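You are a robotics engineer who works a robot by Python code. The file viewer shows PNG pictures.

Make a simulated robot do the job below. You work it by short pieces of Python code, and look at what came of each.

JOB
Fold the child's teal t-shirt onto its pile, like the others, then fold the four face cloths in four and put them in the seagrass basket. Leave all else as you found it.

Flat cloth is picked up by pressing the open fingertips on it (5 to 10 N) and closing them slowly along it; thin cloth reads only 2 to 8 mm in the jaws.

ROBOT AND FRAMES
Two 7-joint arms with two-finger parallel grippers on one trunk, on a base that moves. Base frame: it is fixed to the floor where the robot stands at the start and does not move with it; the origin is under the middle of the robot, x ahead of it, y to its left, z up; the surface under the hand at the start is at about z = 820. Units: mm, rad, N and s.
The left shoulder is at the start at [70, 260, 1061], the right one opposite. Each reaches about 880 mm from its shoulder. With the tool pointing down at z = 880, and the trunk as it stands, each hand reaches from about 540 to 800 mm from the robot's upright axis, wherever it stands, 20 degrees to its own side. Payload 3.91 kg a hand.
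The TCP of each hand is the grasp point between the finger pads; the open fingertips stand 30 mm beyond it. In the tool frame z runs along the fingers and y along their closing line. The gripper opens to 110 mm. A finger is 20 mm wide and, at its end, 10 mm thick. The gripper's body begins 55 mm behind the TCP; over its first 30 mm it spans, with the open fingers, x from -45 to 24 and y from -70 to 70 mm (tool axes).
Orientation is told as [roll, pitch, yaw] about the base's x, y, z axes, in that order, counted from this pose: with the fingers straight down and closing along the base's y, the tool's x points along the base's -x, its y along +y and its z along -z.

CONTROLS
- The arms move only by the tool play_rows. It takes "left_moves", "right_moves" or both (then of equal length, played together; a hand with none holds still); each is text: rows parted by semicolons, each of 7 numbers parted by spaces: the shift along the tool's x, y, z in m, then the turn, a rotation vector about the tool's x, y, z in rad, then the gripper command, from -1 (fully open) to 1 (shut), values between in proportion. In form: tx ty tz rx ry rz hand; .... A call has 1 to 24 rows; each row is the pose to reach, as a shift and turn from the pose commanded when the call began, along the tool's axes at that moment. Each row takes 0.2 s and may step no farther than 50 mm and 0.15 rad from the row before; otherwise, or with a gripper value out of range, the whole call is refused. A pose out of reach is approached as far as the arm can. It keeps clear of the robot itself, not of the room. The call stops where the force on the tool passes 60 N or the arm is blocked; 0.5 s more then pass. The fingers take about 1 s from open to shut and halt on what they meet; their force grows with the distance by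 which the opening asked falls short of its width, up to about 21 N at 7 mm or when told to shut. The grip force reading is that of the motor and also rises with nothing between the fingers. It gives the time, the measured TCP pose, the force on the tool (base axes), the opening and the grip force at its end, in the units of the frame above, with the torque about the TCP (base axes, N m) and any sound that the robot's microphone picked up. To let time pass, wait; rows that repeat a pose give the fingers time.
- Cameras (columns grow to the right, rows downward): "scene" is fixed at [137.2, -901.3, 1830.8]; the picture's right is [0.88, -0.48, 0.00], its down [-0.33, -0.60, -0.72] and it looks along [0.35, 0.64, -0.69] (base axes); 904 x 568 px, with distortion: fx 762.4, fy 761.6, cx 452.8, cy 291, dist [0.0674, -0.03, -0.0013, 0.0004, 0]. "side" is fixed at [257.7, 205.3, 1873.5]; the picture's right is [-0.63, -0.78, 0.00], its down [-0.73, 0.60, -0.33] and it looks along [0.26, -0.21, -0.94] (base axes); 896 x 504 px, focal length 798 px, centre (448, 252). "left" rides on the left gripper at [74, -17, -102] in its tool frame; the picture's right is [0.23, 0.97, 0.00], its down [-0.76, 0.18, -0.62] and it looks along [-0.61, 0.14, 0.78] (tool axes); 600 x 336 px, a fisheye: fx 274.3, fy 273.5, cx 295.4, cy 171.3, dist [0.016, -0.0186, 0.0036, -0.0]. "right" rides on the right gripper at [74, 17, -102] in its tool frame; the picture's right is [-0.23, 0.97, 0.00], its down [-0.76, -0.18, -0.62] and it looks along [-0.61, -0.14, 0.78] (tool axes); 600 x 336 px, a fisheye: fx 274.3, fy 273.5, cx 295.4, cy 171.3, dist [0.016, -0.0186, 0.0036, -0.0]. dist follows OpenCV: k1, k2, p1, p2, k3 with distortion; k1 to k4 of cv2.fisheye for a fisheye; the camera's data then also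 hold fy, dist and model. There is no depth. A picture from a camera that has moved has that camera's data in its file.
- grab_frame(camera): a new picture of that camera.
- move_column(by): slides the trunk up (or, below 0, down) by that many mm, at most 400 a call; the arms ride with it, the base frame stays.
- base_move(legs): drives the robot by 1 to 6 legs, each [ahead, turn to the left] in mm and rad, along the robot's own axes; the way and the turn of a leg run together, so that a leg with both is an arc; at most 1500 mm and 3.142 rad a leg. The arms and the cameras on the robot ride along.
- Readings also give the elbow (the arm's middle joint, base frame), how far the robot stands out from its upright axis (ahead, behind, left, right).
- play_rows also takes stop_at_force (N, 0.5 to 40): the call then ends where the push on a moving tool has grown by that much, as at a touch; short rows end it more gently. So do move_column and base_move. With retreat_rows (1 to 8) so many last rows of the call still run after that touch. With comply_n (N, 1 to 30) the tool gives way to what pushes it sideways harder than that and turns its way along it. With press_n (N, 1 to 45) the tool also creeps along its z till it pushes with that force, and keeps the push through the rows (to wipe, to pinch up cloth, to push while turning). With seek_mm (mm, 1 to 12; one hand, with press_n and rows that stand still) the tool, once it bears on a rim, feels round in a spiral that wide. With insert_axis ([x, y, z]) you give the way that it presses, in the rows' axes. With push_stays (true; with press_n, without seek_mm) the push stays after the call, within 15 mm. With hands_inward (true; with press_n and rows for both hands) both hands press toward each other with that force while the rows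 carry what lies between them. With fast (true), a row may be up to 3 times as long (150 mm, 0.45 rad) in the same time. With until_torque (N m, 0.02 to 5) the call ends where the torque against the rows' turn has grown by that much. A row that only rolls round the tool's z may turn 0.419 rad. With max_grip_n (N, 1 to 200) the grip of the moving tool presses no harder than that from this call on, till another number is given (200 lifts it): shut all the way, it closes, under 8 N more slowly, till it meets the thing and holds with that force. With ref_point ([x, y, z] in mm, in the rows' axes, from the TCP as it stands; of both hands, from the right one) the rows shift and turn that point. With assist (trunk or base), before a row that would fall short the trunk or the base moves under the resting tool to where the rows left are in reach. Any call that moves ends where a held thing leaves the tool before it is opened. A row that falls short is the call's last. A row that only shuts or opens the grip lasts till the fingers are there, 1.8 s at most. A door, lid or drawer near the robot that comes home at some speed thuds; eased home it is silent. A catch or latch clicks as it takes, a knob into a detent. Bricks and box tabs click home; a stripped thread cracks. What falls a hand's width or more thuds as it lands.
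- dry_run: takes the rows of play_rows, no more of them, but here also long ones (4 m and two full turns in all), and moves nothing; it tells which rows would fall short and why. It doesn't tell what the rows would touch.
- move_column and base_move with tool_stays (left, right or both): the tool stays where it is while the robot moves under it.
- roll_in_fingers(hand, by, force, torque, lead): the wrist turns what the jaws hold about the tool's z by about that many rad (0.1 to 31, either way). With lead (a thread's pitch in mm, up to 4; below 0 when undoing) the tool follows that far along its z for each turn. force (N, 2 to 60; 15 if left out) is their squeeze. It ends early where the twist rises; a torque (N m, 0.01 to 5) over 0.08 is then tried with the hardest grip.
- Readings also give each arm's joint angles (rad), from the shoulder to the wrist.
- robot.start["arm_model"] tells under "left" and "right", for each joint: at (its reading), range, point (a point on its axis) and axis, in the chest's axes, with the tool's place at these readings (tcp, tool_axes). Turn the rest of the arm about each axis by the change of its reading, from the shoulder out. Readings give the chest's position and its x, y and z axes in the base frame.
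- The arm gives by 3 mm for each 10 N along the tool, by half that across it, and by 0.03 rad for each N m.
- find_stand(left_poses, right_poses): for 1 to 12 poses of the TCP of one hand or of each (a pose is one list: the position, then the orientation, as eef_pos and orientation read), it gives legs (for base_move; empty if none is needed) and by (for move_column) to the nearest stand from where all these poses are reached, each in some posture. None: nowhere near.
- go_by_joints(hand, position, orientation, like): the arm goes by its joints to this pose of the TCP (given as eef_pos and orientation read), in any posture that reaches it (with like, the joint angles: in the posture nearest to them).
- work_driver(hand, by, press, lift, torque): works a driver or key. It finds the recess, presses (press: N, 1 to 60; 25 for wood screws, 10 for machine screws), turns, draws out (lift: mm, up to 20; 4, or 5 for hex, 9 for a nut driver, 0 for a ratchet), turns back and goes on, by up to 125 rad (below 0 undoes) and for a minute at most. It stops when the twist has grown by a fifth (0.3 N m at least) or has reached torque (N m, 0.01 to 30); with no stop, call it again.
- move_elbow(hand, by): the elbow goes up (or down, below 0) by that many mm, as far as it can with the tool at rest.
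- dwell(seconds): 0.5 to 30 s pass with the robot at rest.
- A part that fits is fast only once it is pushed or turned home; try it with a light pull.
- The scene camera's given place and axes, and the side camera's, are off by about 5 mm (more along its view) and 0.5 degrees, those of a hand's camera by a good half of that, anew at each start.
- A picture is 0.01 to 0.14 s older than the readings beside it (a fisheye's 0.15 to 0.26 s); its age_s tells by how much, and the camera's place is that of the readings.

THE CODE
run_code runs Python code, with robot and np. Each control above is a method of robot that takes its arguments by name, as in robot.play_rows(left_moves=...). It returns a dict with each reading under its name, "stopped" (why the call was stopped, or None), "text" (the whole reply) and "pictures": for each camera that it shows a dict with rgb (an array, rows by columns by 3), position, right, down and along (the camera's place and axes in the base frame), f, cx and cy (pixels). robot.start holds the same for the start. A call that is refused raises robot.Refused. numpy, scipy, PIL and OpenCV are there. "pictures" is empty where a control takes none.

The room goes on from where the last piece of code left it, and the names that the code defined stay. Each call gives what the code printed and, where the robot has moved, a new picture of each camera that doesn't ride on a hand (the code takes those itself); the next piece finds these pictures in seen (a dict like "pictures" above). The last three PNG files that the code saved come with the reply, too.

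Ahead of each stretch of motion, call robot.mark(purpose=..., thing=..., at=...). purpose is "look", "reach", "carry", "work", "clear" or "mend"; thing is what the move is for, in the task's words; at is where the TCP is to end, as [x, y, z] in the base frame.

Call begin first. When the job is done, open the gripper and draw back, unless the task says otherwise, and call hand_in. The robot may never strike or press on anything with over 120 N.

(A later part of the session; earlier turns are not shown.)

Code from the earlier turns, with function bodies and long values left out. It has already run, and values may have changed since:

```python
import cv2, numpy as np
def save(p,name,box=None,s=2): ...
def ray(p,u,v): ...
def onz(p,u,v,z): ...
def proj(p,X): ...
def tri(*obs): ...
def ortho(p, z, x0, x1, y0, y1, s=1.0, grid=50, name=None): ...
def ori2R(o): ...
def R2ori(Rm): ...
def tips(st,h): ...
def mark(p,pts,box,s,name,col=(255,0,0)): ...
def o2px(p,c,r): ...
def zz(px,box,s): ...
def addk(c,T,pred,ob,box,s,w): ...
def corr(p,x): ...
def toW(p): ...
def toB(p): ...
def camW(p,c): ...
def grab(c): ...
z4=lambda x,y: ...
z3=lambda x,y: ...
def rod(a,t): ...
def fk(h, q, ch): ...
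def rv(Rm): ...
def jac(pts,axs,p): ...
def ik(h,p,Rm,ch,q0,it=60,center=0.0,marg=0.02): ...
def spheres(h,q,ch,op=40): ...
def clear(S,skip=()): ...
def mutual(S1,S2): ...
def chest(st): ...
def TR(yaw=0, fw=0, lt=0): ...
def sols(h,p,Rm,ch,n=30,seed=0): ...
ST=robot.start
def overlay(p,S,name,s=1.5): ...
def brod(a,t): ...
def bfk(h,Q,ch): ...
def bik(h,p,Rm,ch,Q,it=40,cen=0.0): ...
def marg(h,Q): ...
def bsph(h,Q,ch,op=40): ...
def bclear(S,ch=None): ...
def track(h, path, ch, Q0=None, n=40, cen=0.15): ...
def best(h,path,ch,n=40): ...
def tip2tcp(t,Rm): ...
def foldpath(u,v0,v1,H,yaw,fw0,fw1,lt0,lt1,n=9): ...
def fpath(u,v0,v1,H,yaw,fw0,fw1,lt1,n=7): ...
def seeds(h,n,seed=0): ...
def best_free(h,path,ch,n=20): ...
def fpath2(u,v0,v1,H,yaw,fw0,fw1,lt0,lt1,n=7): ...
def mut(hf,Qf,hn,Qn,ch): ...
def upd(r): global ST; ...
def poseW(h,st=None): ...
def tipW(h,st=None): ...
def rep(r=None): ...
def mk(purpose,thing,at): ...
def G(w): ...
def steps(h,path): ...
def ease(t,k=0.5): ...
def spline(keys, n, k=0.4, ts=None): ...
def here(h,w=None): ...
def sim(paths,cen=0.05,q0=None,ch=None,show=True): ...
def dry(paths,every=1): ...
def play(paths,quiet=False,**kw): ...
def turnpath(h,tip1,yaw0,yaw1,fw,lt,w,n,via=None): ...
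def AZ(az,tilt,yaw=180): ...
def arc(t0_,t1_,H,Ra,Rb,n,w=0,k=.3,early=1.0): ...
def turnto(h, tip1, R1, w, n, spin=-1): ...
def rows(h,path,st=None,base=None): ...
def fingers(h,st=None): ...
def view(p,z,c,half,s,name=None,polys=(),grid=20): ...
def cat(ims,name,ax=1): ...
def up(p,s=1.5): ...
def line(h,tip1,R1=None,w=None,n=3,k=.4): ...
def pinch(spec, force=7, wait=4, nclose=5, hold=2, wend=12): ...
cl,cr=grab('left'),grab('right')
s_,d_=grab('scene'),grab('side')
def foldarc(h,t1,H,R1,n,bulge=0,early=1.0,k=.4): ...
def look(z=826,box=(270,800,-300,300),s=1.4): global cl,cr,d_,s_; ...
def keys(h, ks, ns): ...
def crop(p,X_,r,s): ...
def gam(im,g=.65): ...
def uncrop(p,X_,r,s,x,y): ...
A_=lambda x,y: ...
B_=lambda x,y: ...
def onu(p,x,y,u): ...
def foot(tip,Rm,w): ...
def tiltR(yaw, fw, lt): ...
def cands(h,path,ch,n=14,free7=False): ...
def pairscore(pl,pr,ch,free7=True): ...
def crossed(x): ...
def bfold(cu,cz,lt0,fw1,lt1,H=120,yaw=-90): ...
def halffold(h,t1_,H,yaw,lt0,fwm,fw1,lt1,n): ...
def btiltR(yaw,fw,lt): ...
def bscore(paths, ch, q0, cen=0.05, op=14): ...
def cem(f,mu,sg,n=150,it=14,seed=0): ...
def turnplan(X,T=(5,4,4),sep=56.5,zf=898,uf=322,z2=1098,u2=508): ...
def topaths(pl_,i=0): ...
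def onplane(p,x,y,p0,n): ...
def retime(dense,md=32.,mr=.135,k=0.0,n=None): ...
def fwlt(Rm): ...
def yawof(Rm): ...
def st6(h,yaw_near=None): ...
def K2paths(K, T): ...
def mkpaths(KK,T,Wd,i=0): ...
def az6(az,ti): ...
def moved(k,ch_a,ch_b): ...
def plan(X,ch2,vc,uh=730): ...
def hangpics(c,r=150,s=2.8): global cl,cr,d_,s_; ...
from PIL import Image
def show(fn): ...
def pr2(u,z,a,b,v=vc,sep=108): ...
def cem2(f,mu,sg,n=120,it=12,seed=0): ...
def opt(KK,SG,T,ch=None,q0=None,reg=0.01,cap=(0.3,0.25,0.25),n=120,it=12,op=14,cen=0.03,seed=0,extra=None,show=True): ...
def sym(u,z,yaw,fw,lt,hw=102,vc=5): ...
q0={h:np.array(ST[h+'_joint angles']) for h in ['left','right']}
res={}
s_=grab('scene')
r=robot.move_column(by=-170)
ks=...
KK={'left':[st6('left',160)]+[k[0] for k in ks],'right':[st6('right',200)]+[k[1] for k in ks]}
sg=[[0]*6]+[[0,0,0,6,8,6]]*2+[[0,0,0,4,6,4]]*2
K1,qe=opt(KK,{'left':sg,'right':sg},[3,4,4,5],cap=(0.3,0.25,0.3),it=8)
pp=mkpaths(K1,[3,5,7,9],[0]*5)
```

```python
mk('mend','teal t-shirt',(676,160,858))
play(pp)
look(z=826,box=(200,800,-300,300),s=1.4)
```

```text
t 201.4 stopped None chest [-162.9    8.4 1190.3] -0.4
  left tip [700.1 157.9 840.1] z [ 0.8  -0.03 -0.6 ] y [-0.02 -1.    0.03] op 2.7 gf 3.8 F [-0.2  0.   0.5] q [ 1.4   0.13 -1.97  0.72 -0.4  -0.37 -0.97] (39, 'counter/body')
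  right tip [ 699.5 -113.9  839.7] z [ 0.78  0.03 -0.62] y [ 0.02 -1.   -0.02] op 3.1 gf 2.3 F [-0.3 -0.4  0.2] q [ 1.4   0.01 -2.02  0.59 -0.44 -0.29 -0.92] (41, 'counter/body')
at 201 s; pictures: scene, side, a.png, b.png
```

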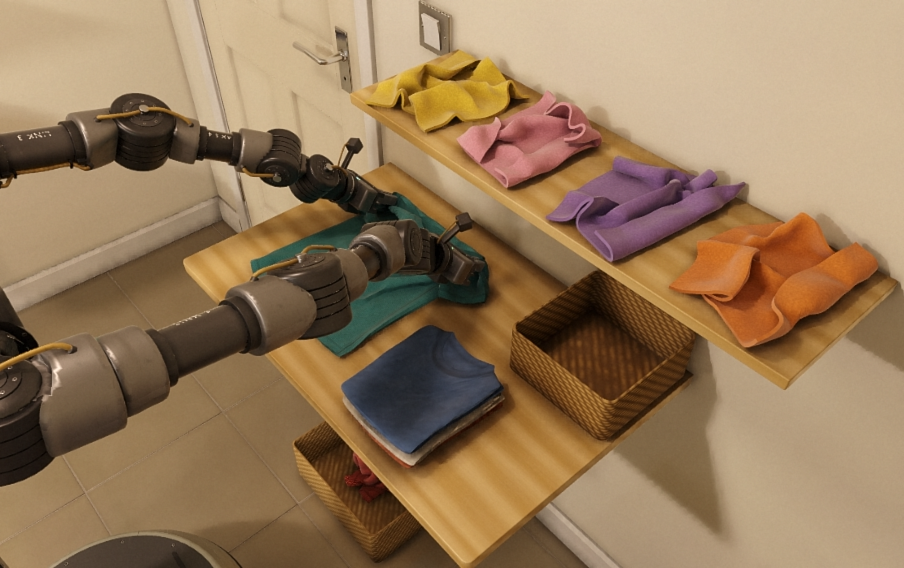

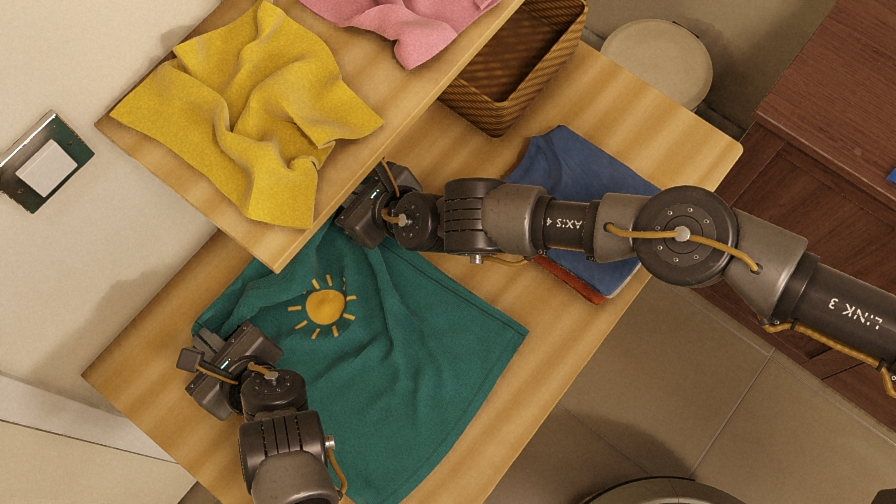

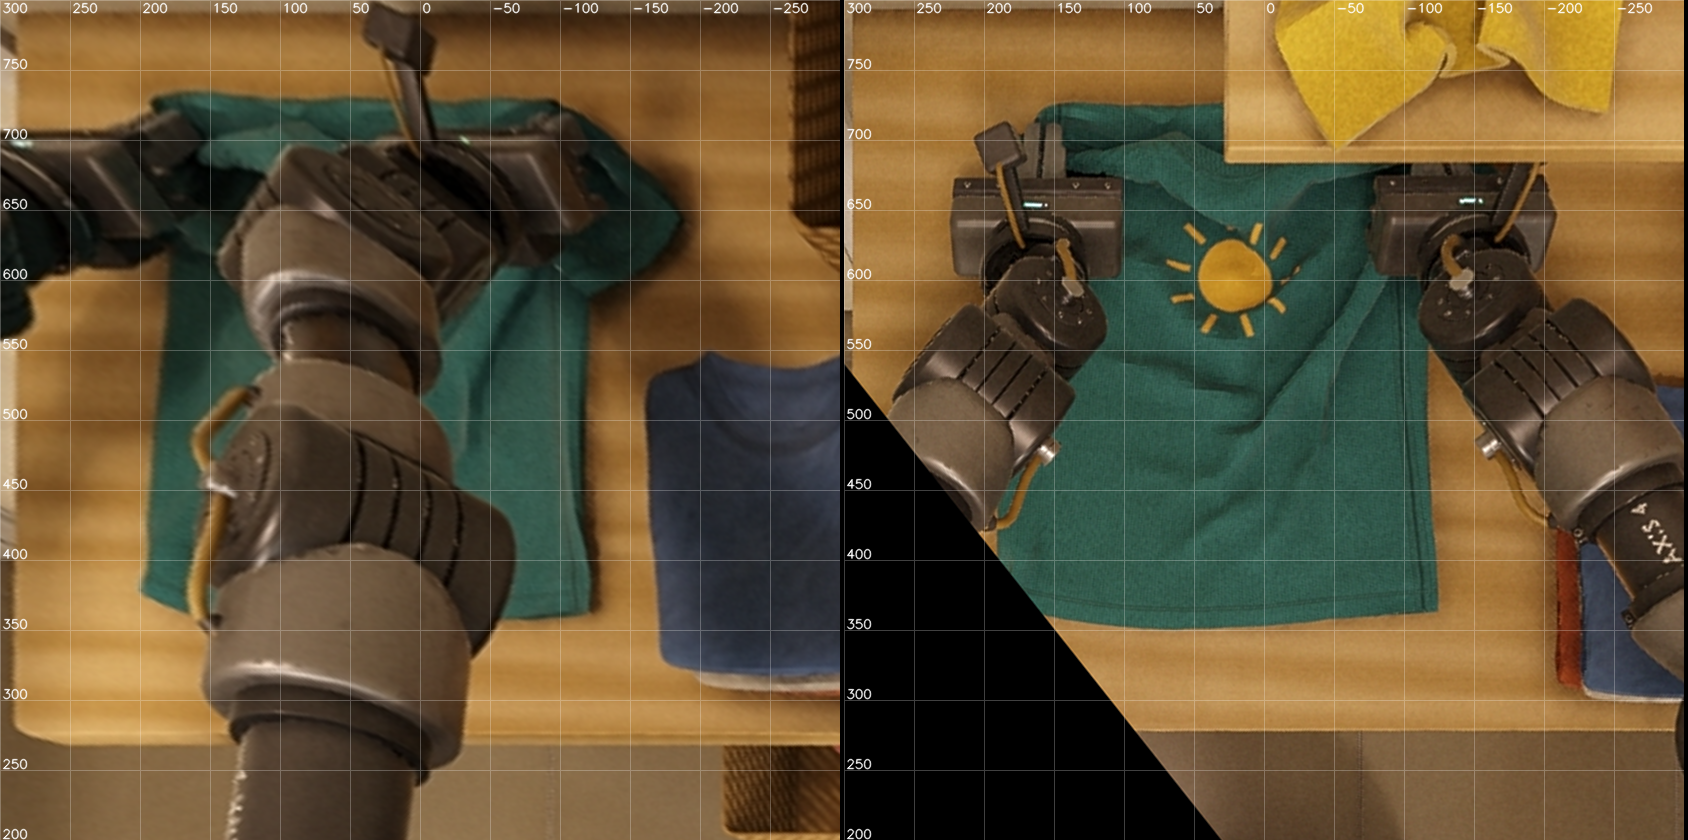

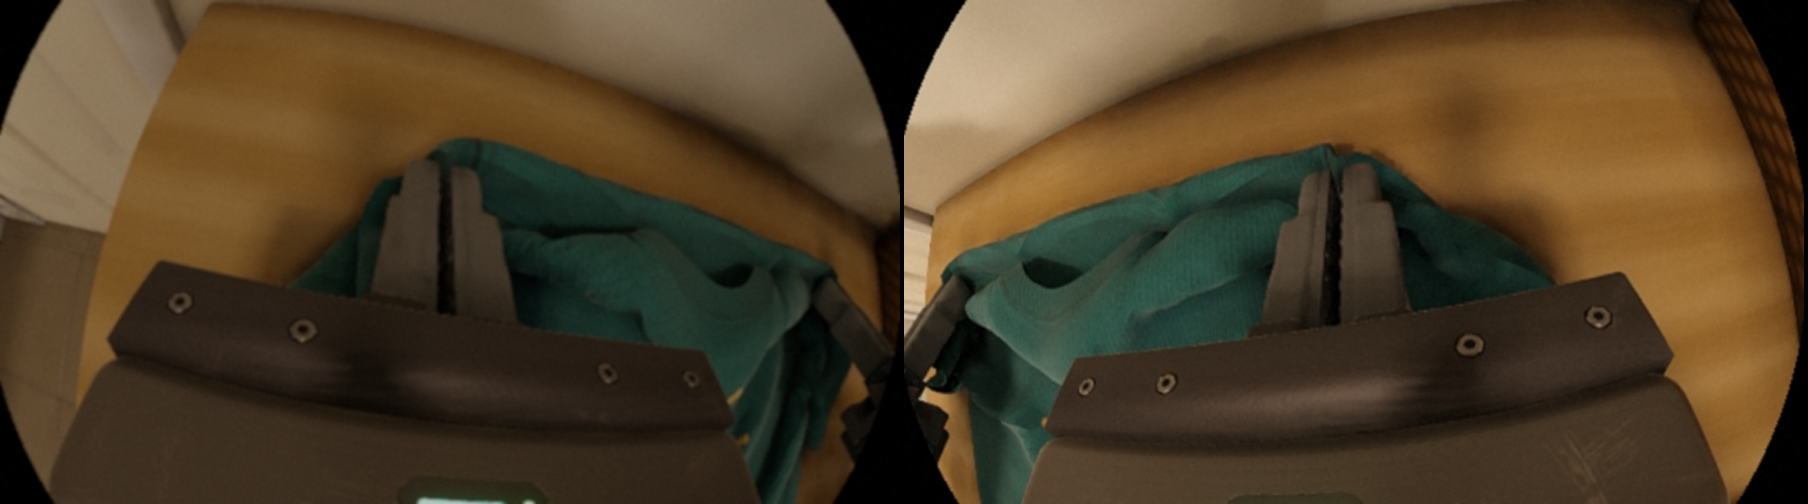

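```python
kl=st6('left',180); kr=st6('right',180)
KK={'left':np.array([kl,kl+[-3,0,8,0,0,0],[630,165,900,180,45,-3],[388,177,885,176,12,0]],float),
    'right':np.array([kr,kr+[-3,0,8,0,0,0],[630,-110,900,180,45,3],[376,-103,885,184,12,0]],float)}
pp=mkpaths(KK,[2,3,8],[0,24,32,32])
for h in pp: pp[h]=[(t,R,max(w,24)) for t,R,w in pp[h]]
print([steps(h,pp[h]) for h in pp]); sim(pp,0.03)
mk('reach','teal t-shirt hem corners',(382,177,914))
play(pp)
look(z=826,box=(200,800,-300,300),s=1.4)
cat([gam(np.array(view(cl,825,(390,180),60,7)),0.55),gam(np.array(view(cr,825,(380,-105),60,7)),0.55)],'c.png')
```

```text
[(np.float64(35.5), np.float64(0.089)), (np.float64(35.3), np.float64(0.095))]
left end q [ 1.68  0.43 -1.8   1.82 -1.33 -0.15 -0.25] margin 0.14 at 12 clear 41.0 0 (41, 'counter/body') err 0.0 at 0
right end q [ 1.69  0.27 -1.81  1.79 -1.33 -0.14 -0.14] margin 0.13 at 12 clear 44.0 0 (44, 'counter/body') err 0.0 at 0
 mutual (135, 'body/body')
t 205.3 stopped None chest [-162.7    8.4 1190.8] -0.4
  left tip [387.7 177.7 884.5] z [ 0.21  0.   -0.98] y [-0.07 -1.   -0.02] op 32.6 gf 0.1 F [ 0.2 -0.2  0.1] q [ 1.74  0.42 -1.91  1.84 -1.24 -0.12 -0.23] (121, 'counter/finger')
  right tip [ 376.1 -102.3  885.8] z [ 0.21 -0.   -0.98] y [ 0.07 -1.    0.02] op 32.0 gf 0.1 F [-0.3 -0.3  0. ] q [ 1.76  0.25 -1.92  1.81 -1.22 -0.1  -0.1 ] (96, 'pile/body')
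at 205 s; pictures: scene, side, a.png, b.png, c.png
```

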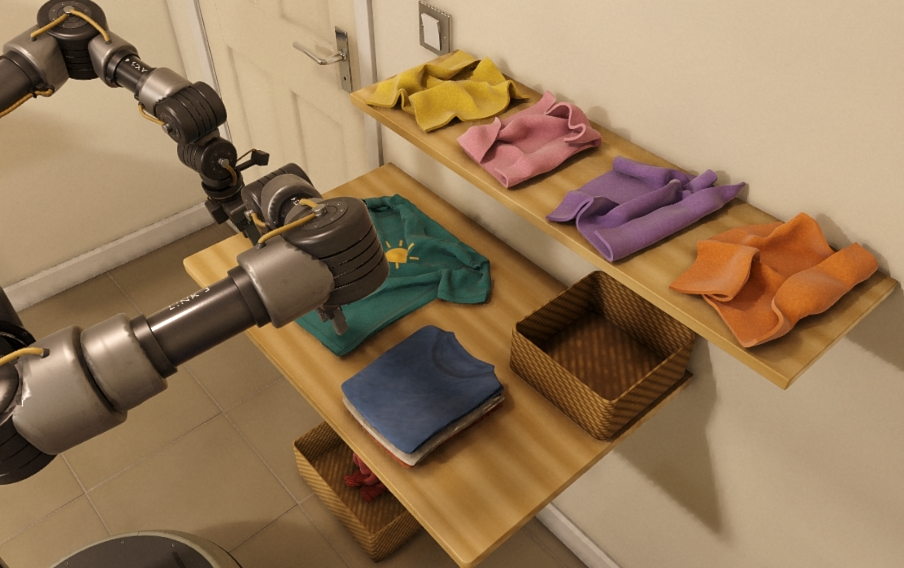

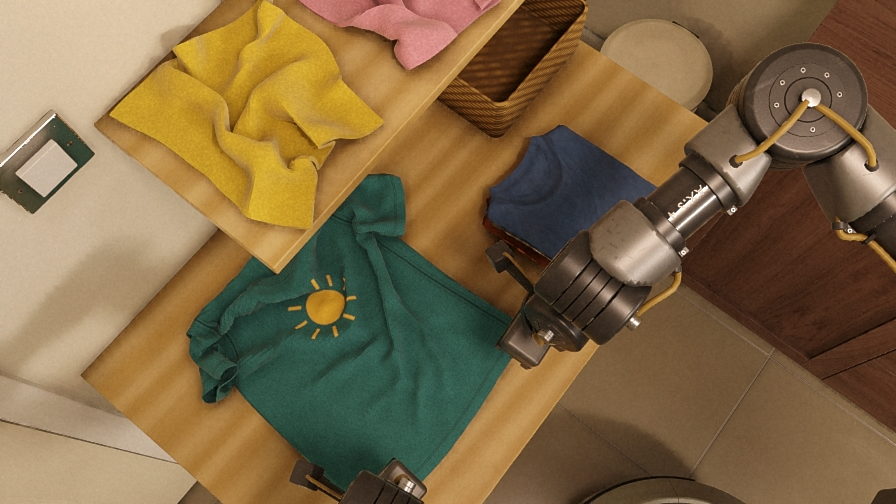

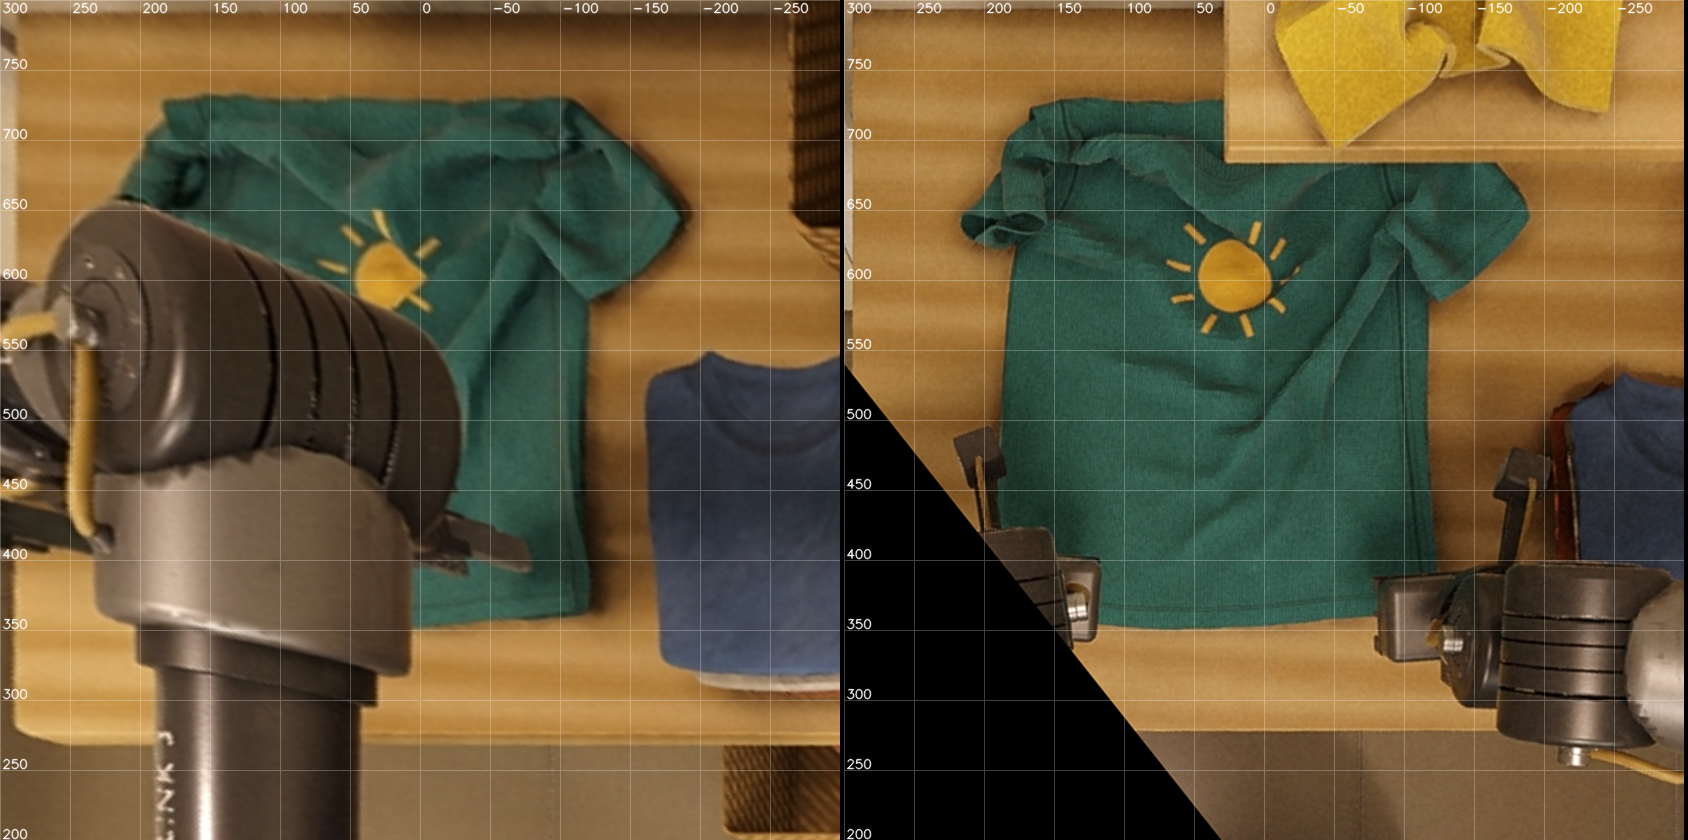

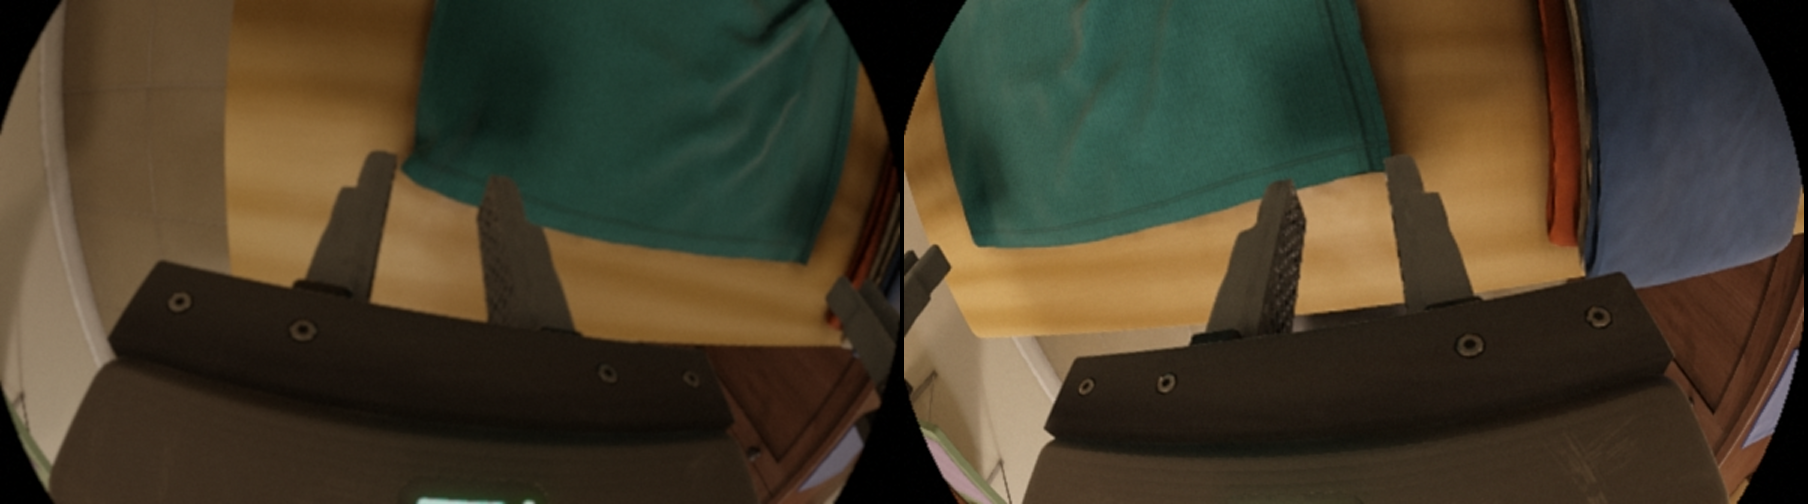

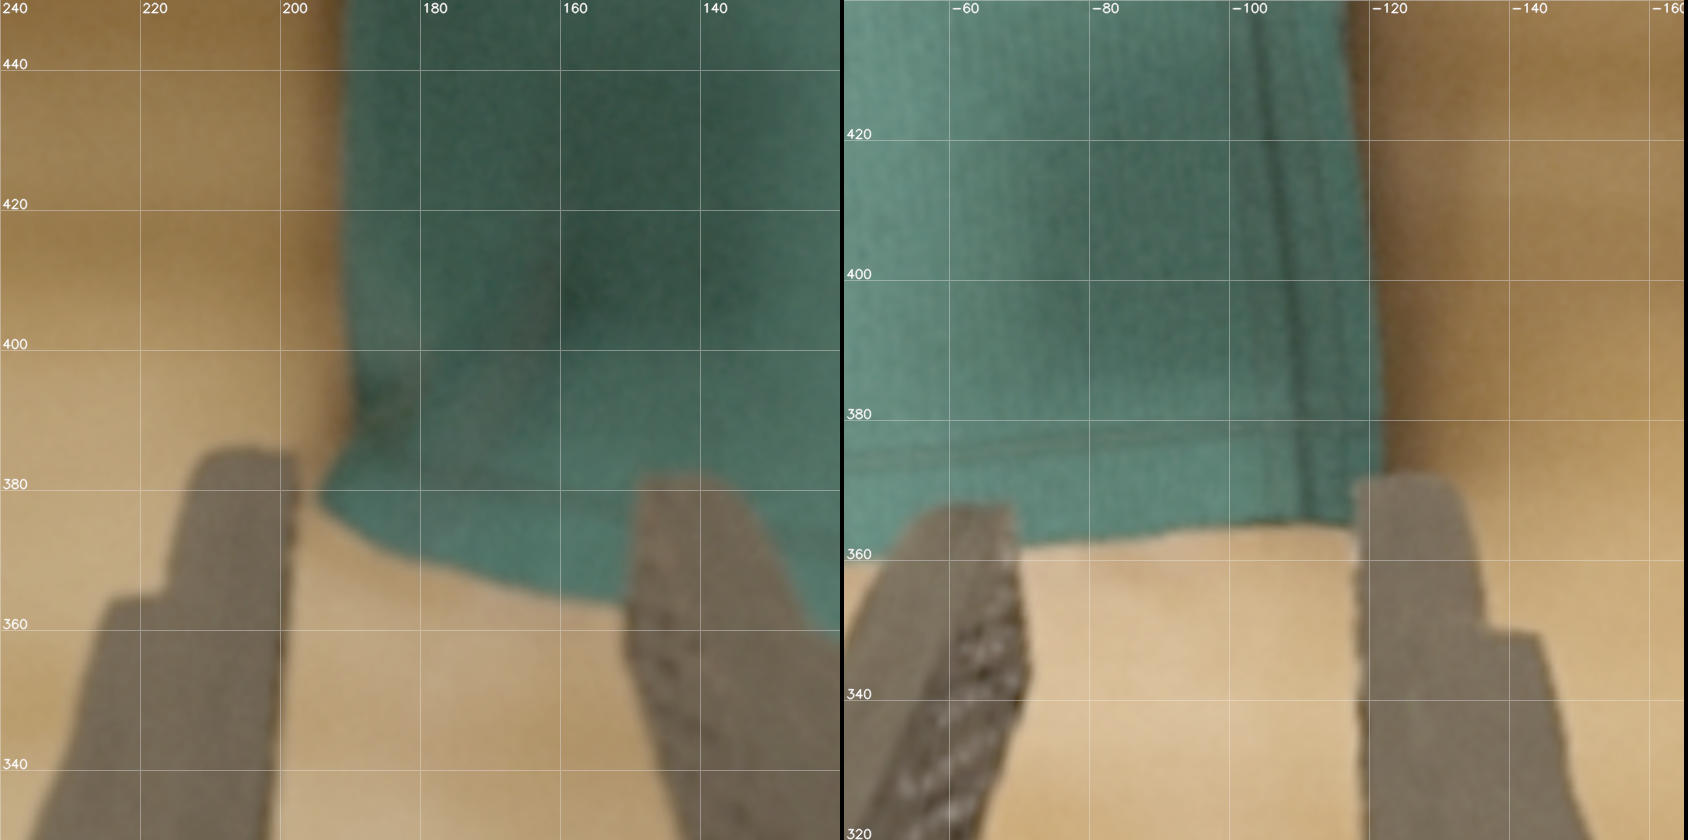

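```python
kl=st6('left',176); kr=st6('right',184)
best=None
for yl,yr in [(270,90),(90,270)]:
    sl=1 if yl==270 else -1
    def sy(u,z,dy,fw,lt,hw=146,vc=15): return [u,vc+hw,z,180+sl*dy,fw,-lt],[u,vc-hw,z,180-sl*dy,fw,lt]
    ks=[([391,179,833,yl,-2,-14],[385,-111,833,yr,-2,14]),sy(330,1040,85,-10,25,vc=28),sy(205,1280,80,-25,35,vc=20),sy(215,1010,80,-15,25),sy(340,900,75,10,15),sy(500,862,65,25,10),sy(648,838,55,42,5)]
    KK={'left':[kl]+[k[0] for k in ks],'right':[kr]+[k[1] for k in ks]}
    sg=[[0]*6]+[[0,0,0,0,0,5]]+[[0,0,0,10,10,10]]*4+[[0,0,0,8,6,6]]*2
    print(yl,yr)
    res[(yl,yr)]=opt(KK,{'left':sg,'right':sg},[3,3,4,4,3,3,3],cap=(0.3,0.2,0.3),it=10)
```

```text
270 90
score -0.001 [[0.38 0.36 0.43 0.26 1.52]]
left [[388, 178, 884, 176, 12, 0], [391, 179, 833, 270, -2, -15], [330, 174, 1040, 265, -5, -30], [205, 166, 1280, 260, -21, -43], [215, 161, 1010, 259, -17, -26], [340, 161, 900, 253, 9, -15], [500, 161, 862, 243, 26, -10], [648, 161, 838, 236, 43, -4]] endq [ 1.47  0.22 -1.92  0.97 -0.63 -0.36  0.13]
right [[376, -102, 886, 184, 12, 0], [385, -111, 833, 90, -2, 13], [330, -118, 1040, 94, -7, 32], [205, -126, 1280, 100, -18, 41], [215, -131, 1010, 98, -14, 25], [340, -131, 900, 105, 10, 19], [500, -131, 862, 113, 27, 7], [648, -131, 838, 127, 38, 3]] endq [ 1.49  0.11 -1.95  0.81 -0.71 -0.23  0.09]
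90 270
score 0.0 [[0.55 0.39 0.58 0.36 1.37]]
left [[388, 178, 884, 176, 12, 0], [391, 179, 833, 90, -2, -14], [330, 174, 1040, 95, -10, -25], [205, 166, 1280, 100, -25, -35], [215, 161, 1010, 100, -15, -25], [340, 161, 900, 105, 10, -15], [500, 161, 862, 115, 25, -10], [648, 161, 838, 125, 42, -5]] endq [ 1.49  0.22 -1.97  0.96 -0.61 -0.31 -1.77]
right [[376, -102, 886, 184, 12, 0], [385, -111, 833, 270, -2, 14], [330, -118, 1040, 265, -10, 25], [205, -126, 1280, 260, -25, 35], [215, -131, 1010, 260, -15, 25], [340, -131, 900, 255, 10, 15], [500, -131, 862, 245, 25, 10], [648, -131, 838, 235, 42, 5]] endq [ 1.5   0.16 -2.02  0.92 -0.6  -0.28 -1.73]
at 205 s; pictures: none, as the robot has not moved
```

```python
tl=np.array([389,175,832.]); tr=np.array([387,-108,832.])
KK={'left':np.array([kl,[389,176,850,100,0,-6],list(tl)+[94,-1,-6]],float),'right':np.array([kr,[386,-107,850,263,0,6],list(tr)+[270,-1,6]],float)}
pp=mkpaths(KK,[11,2],[32,30,30]); print([steps(h,pp[h]) for h in pp]); sim(pp,0.03)
cat([gam(np.array(view(cl,825,(390,180),60,5,polys=foot(tl,pp['left'][-1][1],30))),0.55),gam(np.array(view(cr,825,(380,-105),60,5,polys=foot(tr,pp['right'][-1][1],30))),0.55)],'c.png')
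```

```text
[(np.float64(10.2), np.float64(0.173)), (np.float64(10.2), np.float64(0.176))]
left end q [ 1.73  0.37 -2.13  1.6  -0.97  0.19 -1.82] margin 0.26 at 0 clear 84.0 12 (69, 'counter/finger') err 0.0 at 0
right end q [ 1.75  0.23 -2.16  1.56 -0.92  0.22 -1.8 ] margin 0.28 at 0 clear 58.0 12 (58, 'pile/body') err 0.0 at 12
 mutual (103, 'cam/cam')
at 205 s; pictures: c.png
```

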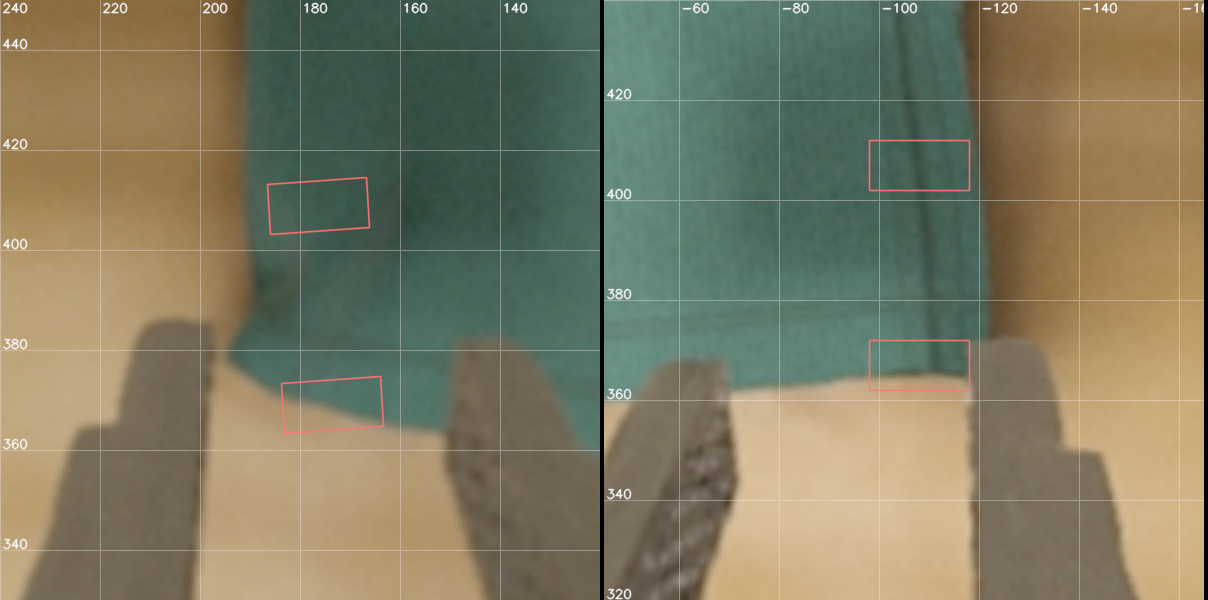

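```python
tl=np.array([391,176,832.]); tr=np.array([387,-108,832.])
KK={'left':np.array([kl,[390,176,852,88,0,-6],list(tl)+[82,-1,-6]],float),'right':np.array([kr,[386,-107,852,264,0,6],list(tr)+[270,-1,6]],float)}
pp=mkpaths(KK,[6,3],[32,30,30]); print([steps(h,pp[h]) for h in pp])
mk('reach','teal t-shirt hem corners',(391,179,862))
play(pp,fast=True)
pinch({'left':-1,'right':1},force=7)
look(z=826,box=(200,800,-300,300),s=1.0)
```

```text
[(np.float64(7.0), np.float64(0.387)), (np.float64(6.9), np.float64(0.351))]
t 208.2 stopped None chest [-162.6    8.4 1191. ] -0.4
  left tip [392.4 176.3 831.6] z [-0.01 -0.11 -0.99] y [-0.99  0.14 -0.  ] op 29.6 gf 0.1 F [0.3 0.1 0.3] q [ 1.72  0.38 -2.11  1.59 -0.99  0.18 -2.05] (69, 'counter/finger')
  right tip [ 387.  -108.   831.4] z [-0.02  0.11 -0.99] y [ 1.   -0.   -0.02] op 29.0 gf 0.1 F [-0.  -0.2  0.2] q [ 1.74  0.23 -2.14  1.55 -0.95  0.22 -1.81] (57, 'pile/body')
t 210.8 stopped None chest [-164.5    8.4 1191. ] -0.4
  left tip [402.8 173.8 823.6] z [-0.01 -0.1  -0.99] y [-0.99  0.14 -0.  ] op 3.9 gf 5.3 F [-1.4  0.3  7.1] q [ 1.7   0.35 -2.11  1.52 -0.98  0.19 -2.08] (61, 'counter/finger')
  right tip [ 397.6 -106.4  823.4] z [-0.02  0.11 -0.99] y [ 1.    0.   -0.02] op 4.2 gf 6.6 F [-1.8  0.4  7. ] q [ 1.71  0.21 -2.15  1.48 -0.94  0.24 -1.85] (53, 'pile/body')
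at 211 s; pictures: scene, side, a.png, b.png
```

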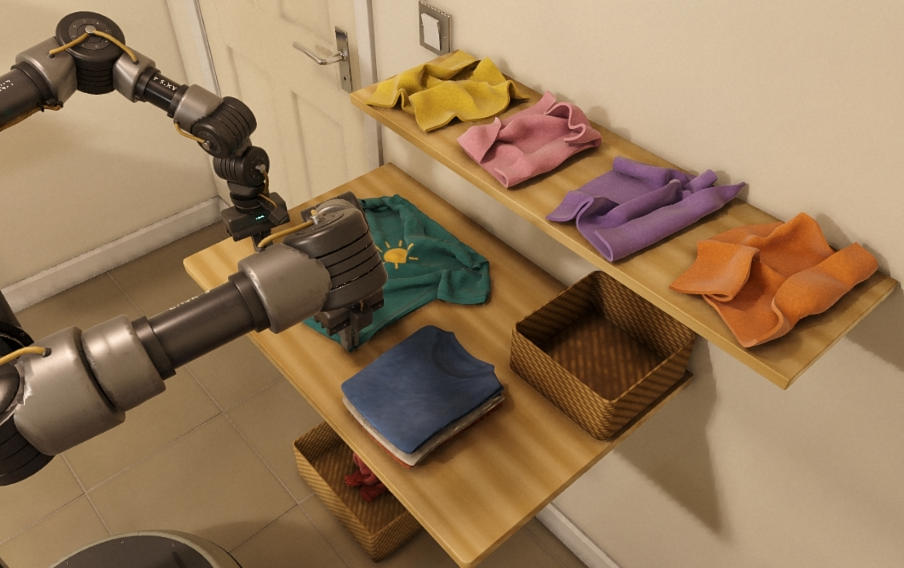

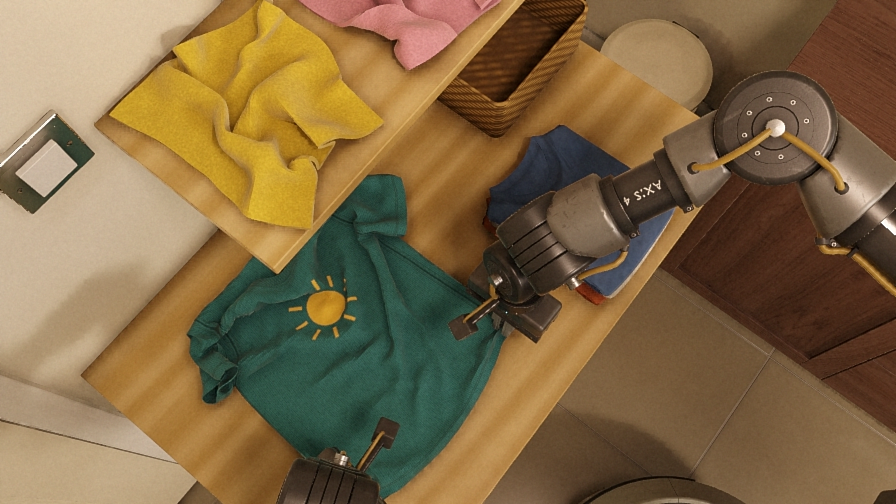

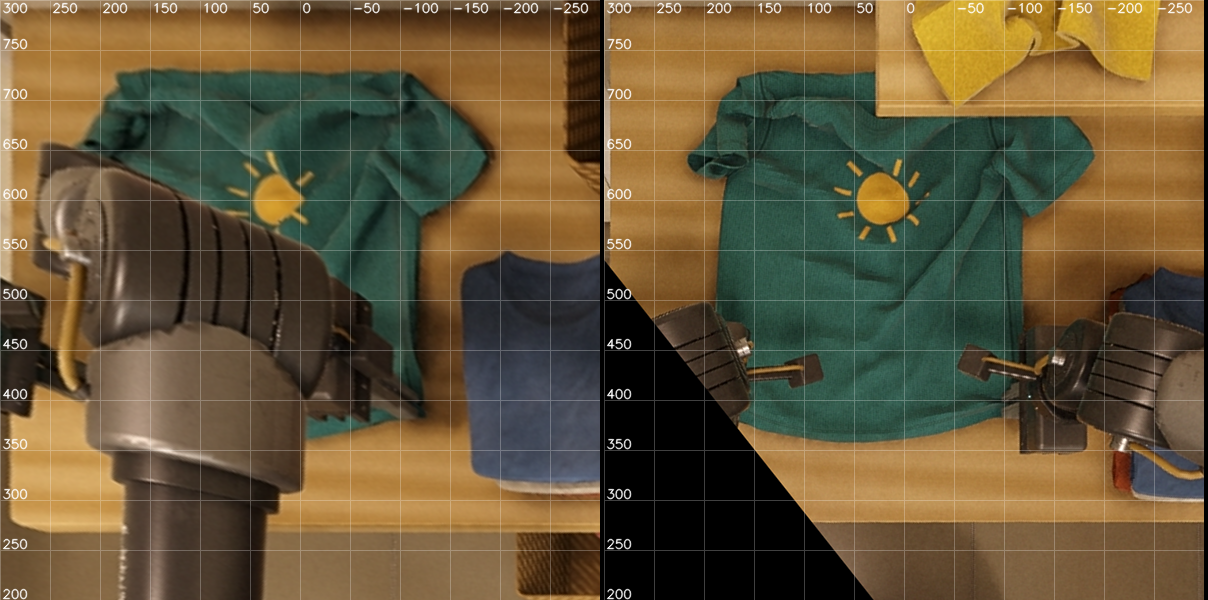

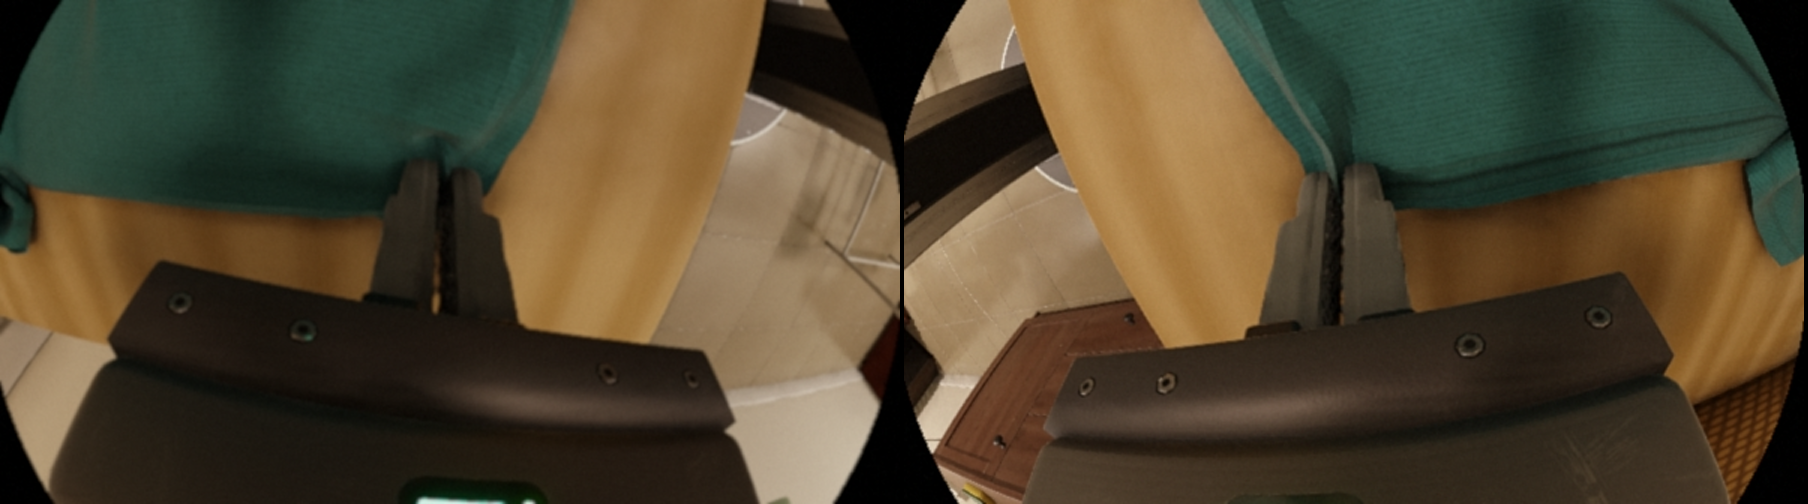

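```python
def sy(u,z,dy,fw,lt,hw=145,vc=15): return [u,vc+hw,z,180-dy,fw,-lt],[u,vc-hw,z,180+dy,fw,lt]
ks=[sy(335,1030,88,-8,22,hw=144,vc=30),sy(205,1285,82,-22,33,vc=18)]
KK={'left':np.array([st6('left',90)]+[k[0] for k in ks]),'right':np.array([st6('right',270)]+[k[1] for k in ks])}
pp=mkpaths(KK,[6,9],[0]*3); print([steps(h,pp[h]) for h in pp]); sim(pp,0.03)
mk('mend','teal t-shirt',(215,178,1309))
play(pp)
hangpics((215,15,1050),r=230,s=1.9)
```

```text
[(np.float64(37.6), np.float64(0.069)), (np.float64(37.4), np.float64(0.058))]
left end q [ 2.41  0.72 -1.65  1.82 -1.18  1.23 -1.39] margin 0.28 at 14 clear 112.0 0 (97, 'counter/finger') err 0.0 at 14
right end q [ 2.39  0.67 -1.64  1.82 -1.1   1.22 -1.31] margin 0.36 at 14 clear 74.0 0 (74, 'pile/body') err 0.0 at 14
 mutual (116, 'cam/cam')
t 215.0 stopped None chest [-162.3    8.3 1190.5] -0.4
  left tip [ 208.5  164.3 1282.6] z [-0.33 -0.51 -0.79] y [-0.92 -0.02  0.39] op 2.7 gf 2.6 F [1.8 1.2 0.3] q [ 2.4   0.72 -1.64  1.82 -1.21  1.24 -1.42] (329, 'shelf/body')
  right tip [ 206.6 -126.2 1281.5] z [-0.32  0.51 -0.8 ] y [ 0.92 -0.03 -0.39] op 4.0 gf 6.7 F [ 0.8  0.  -0.7] q [ 2.37  0.67 -1.6   1.83 -1.13  1.2  -1.32] (295, 'shelf/body')
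at 217 s; pictures: scene, side, a.png, b.png
```

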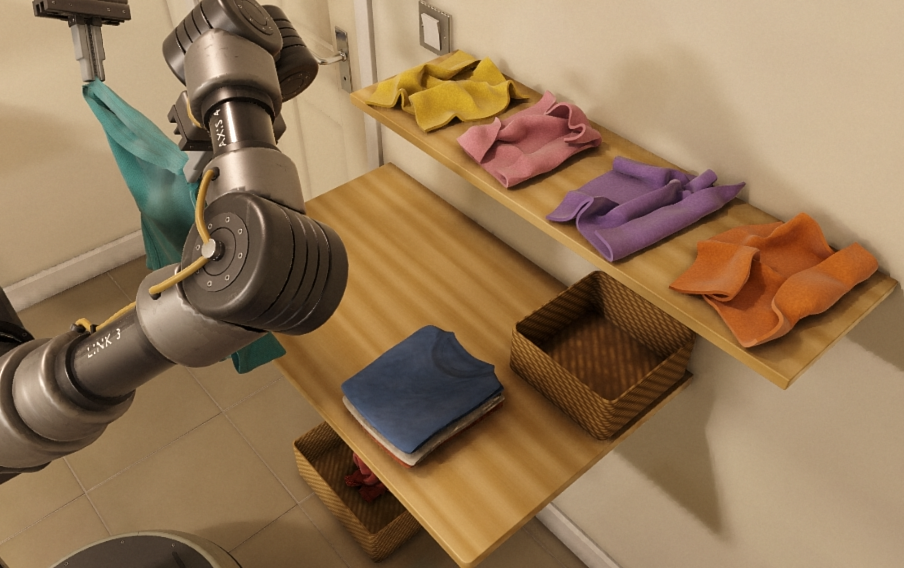

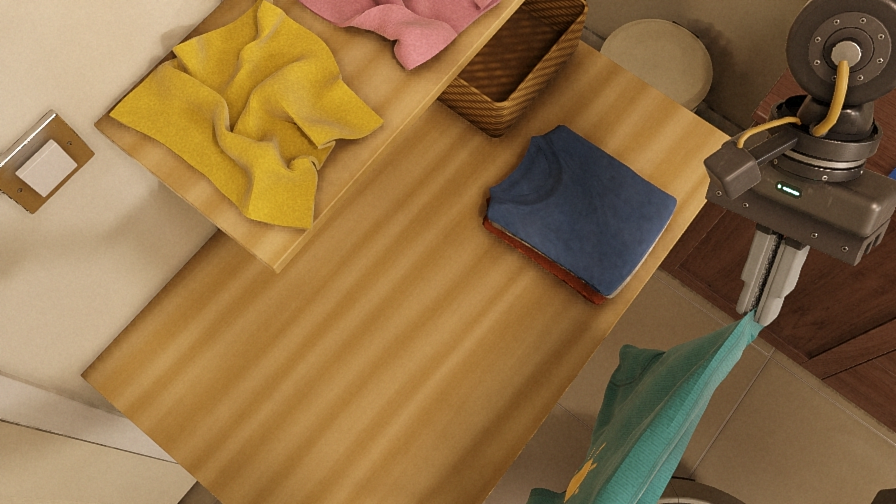

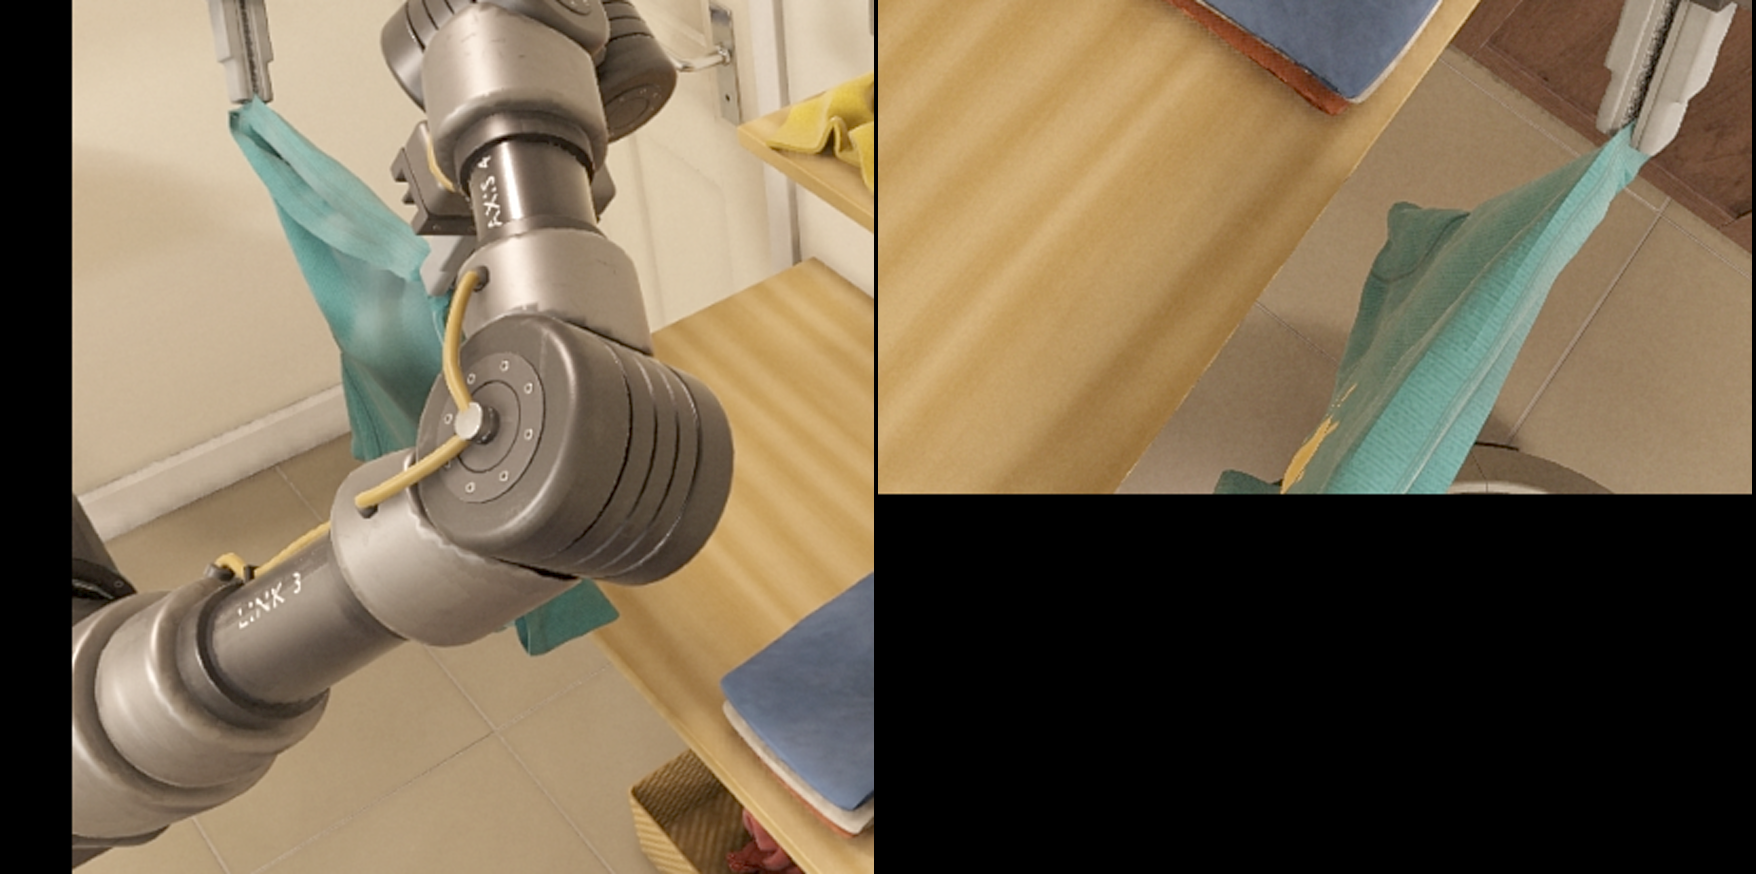

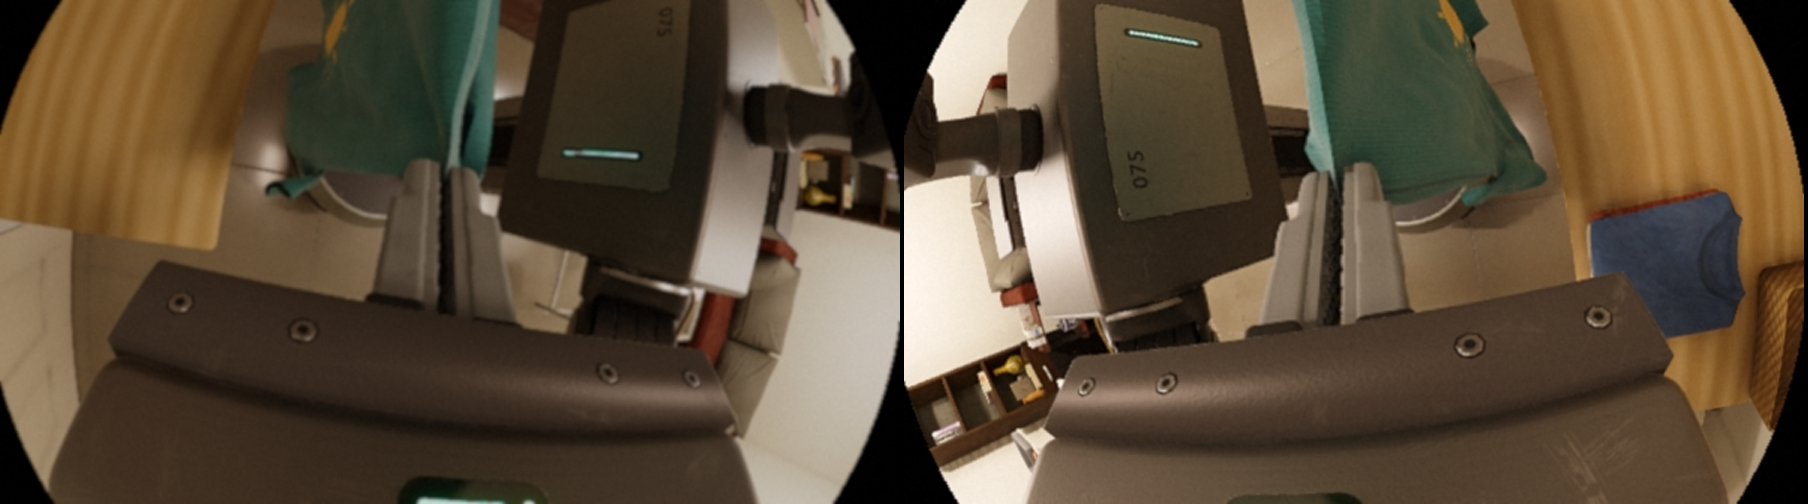

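```python
ks=[sy(218,1010,82,-15,25,hw=142),sy(340,900,76,10,15,hw=142),sy(490,860,66,25,10,hw=142),sy(640,838,56,40,5,hw=142)]
KK={'left':np.array([st6('left',98)]+[k[0] for k in ks]),'right':np.array([st6('right',262)]+[k[1] for k in ks])}
pp=mkpaths(KK,[7,5,6,6],[0]*5); print([steps(h,pp[h]) for h in pp]); sim(pp,0.03)
assert max(steps(h,pp[h])[0] for h in pp)<50
mk('mend','teal t-shirt',(620,160,861))
play(pp)
look(z=826,box=(200,800,-300,300),s=1.4)
```

```text
[(np.float64(47.4), np.float64(0.108)), (np.float64(47.2), np.float64(0.109))]
left end q [ 1.51  0.21 -2.    0.98 -0.64 -0.28 -1.74] margin 0.28 at 6 clear 42.0 23 (42, 'counter/body') err 0.0 at 0
right end q [ 1.51  0.15 -2.02  0.94 -0.64 -0.26 -1.72] margin 0.3 at 6 clear 38.0 21 (38, 'pile/body') err 0.0 at 0
 mutual (141, 'cam/cam')
t 222.4 stopped None chest [-161.8    8.7 1189.9] -0.4
  left tip [639.6 157.6 837.4] z [ 0.64 -0.07 -0.77] y [-0.65 -0.58 -0.49] op 2.6 gf 2.5 F [0.1 0.4 0.1] q [ 1.51  0.22 -1.98  0.98 -0.65 -0.29 -1.76] (44, 'counter/body')
  right tip [ 637.2 -126.7  835.6] z [ 0.63  0.07 -0.77] y [ 0.66 -0.58  0.49] op 3.6 gf 5.9 F [-0.6 -0.3  0.2] q [ 1.5   0.16 -1.99  0.95 -0.66 -0.27 -1.74] (41, 'counter/body')
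at 223 s; pictures: scene, side, a.png, b.png
```

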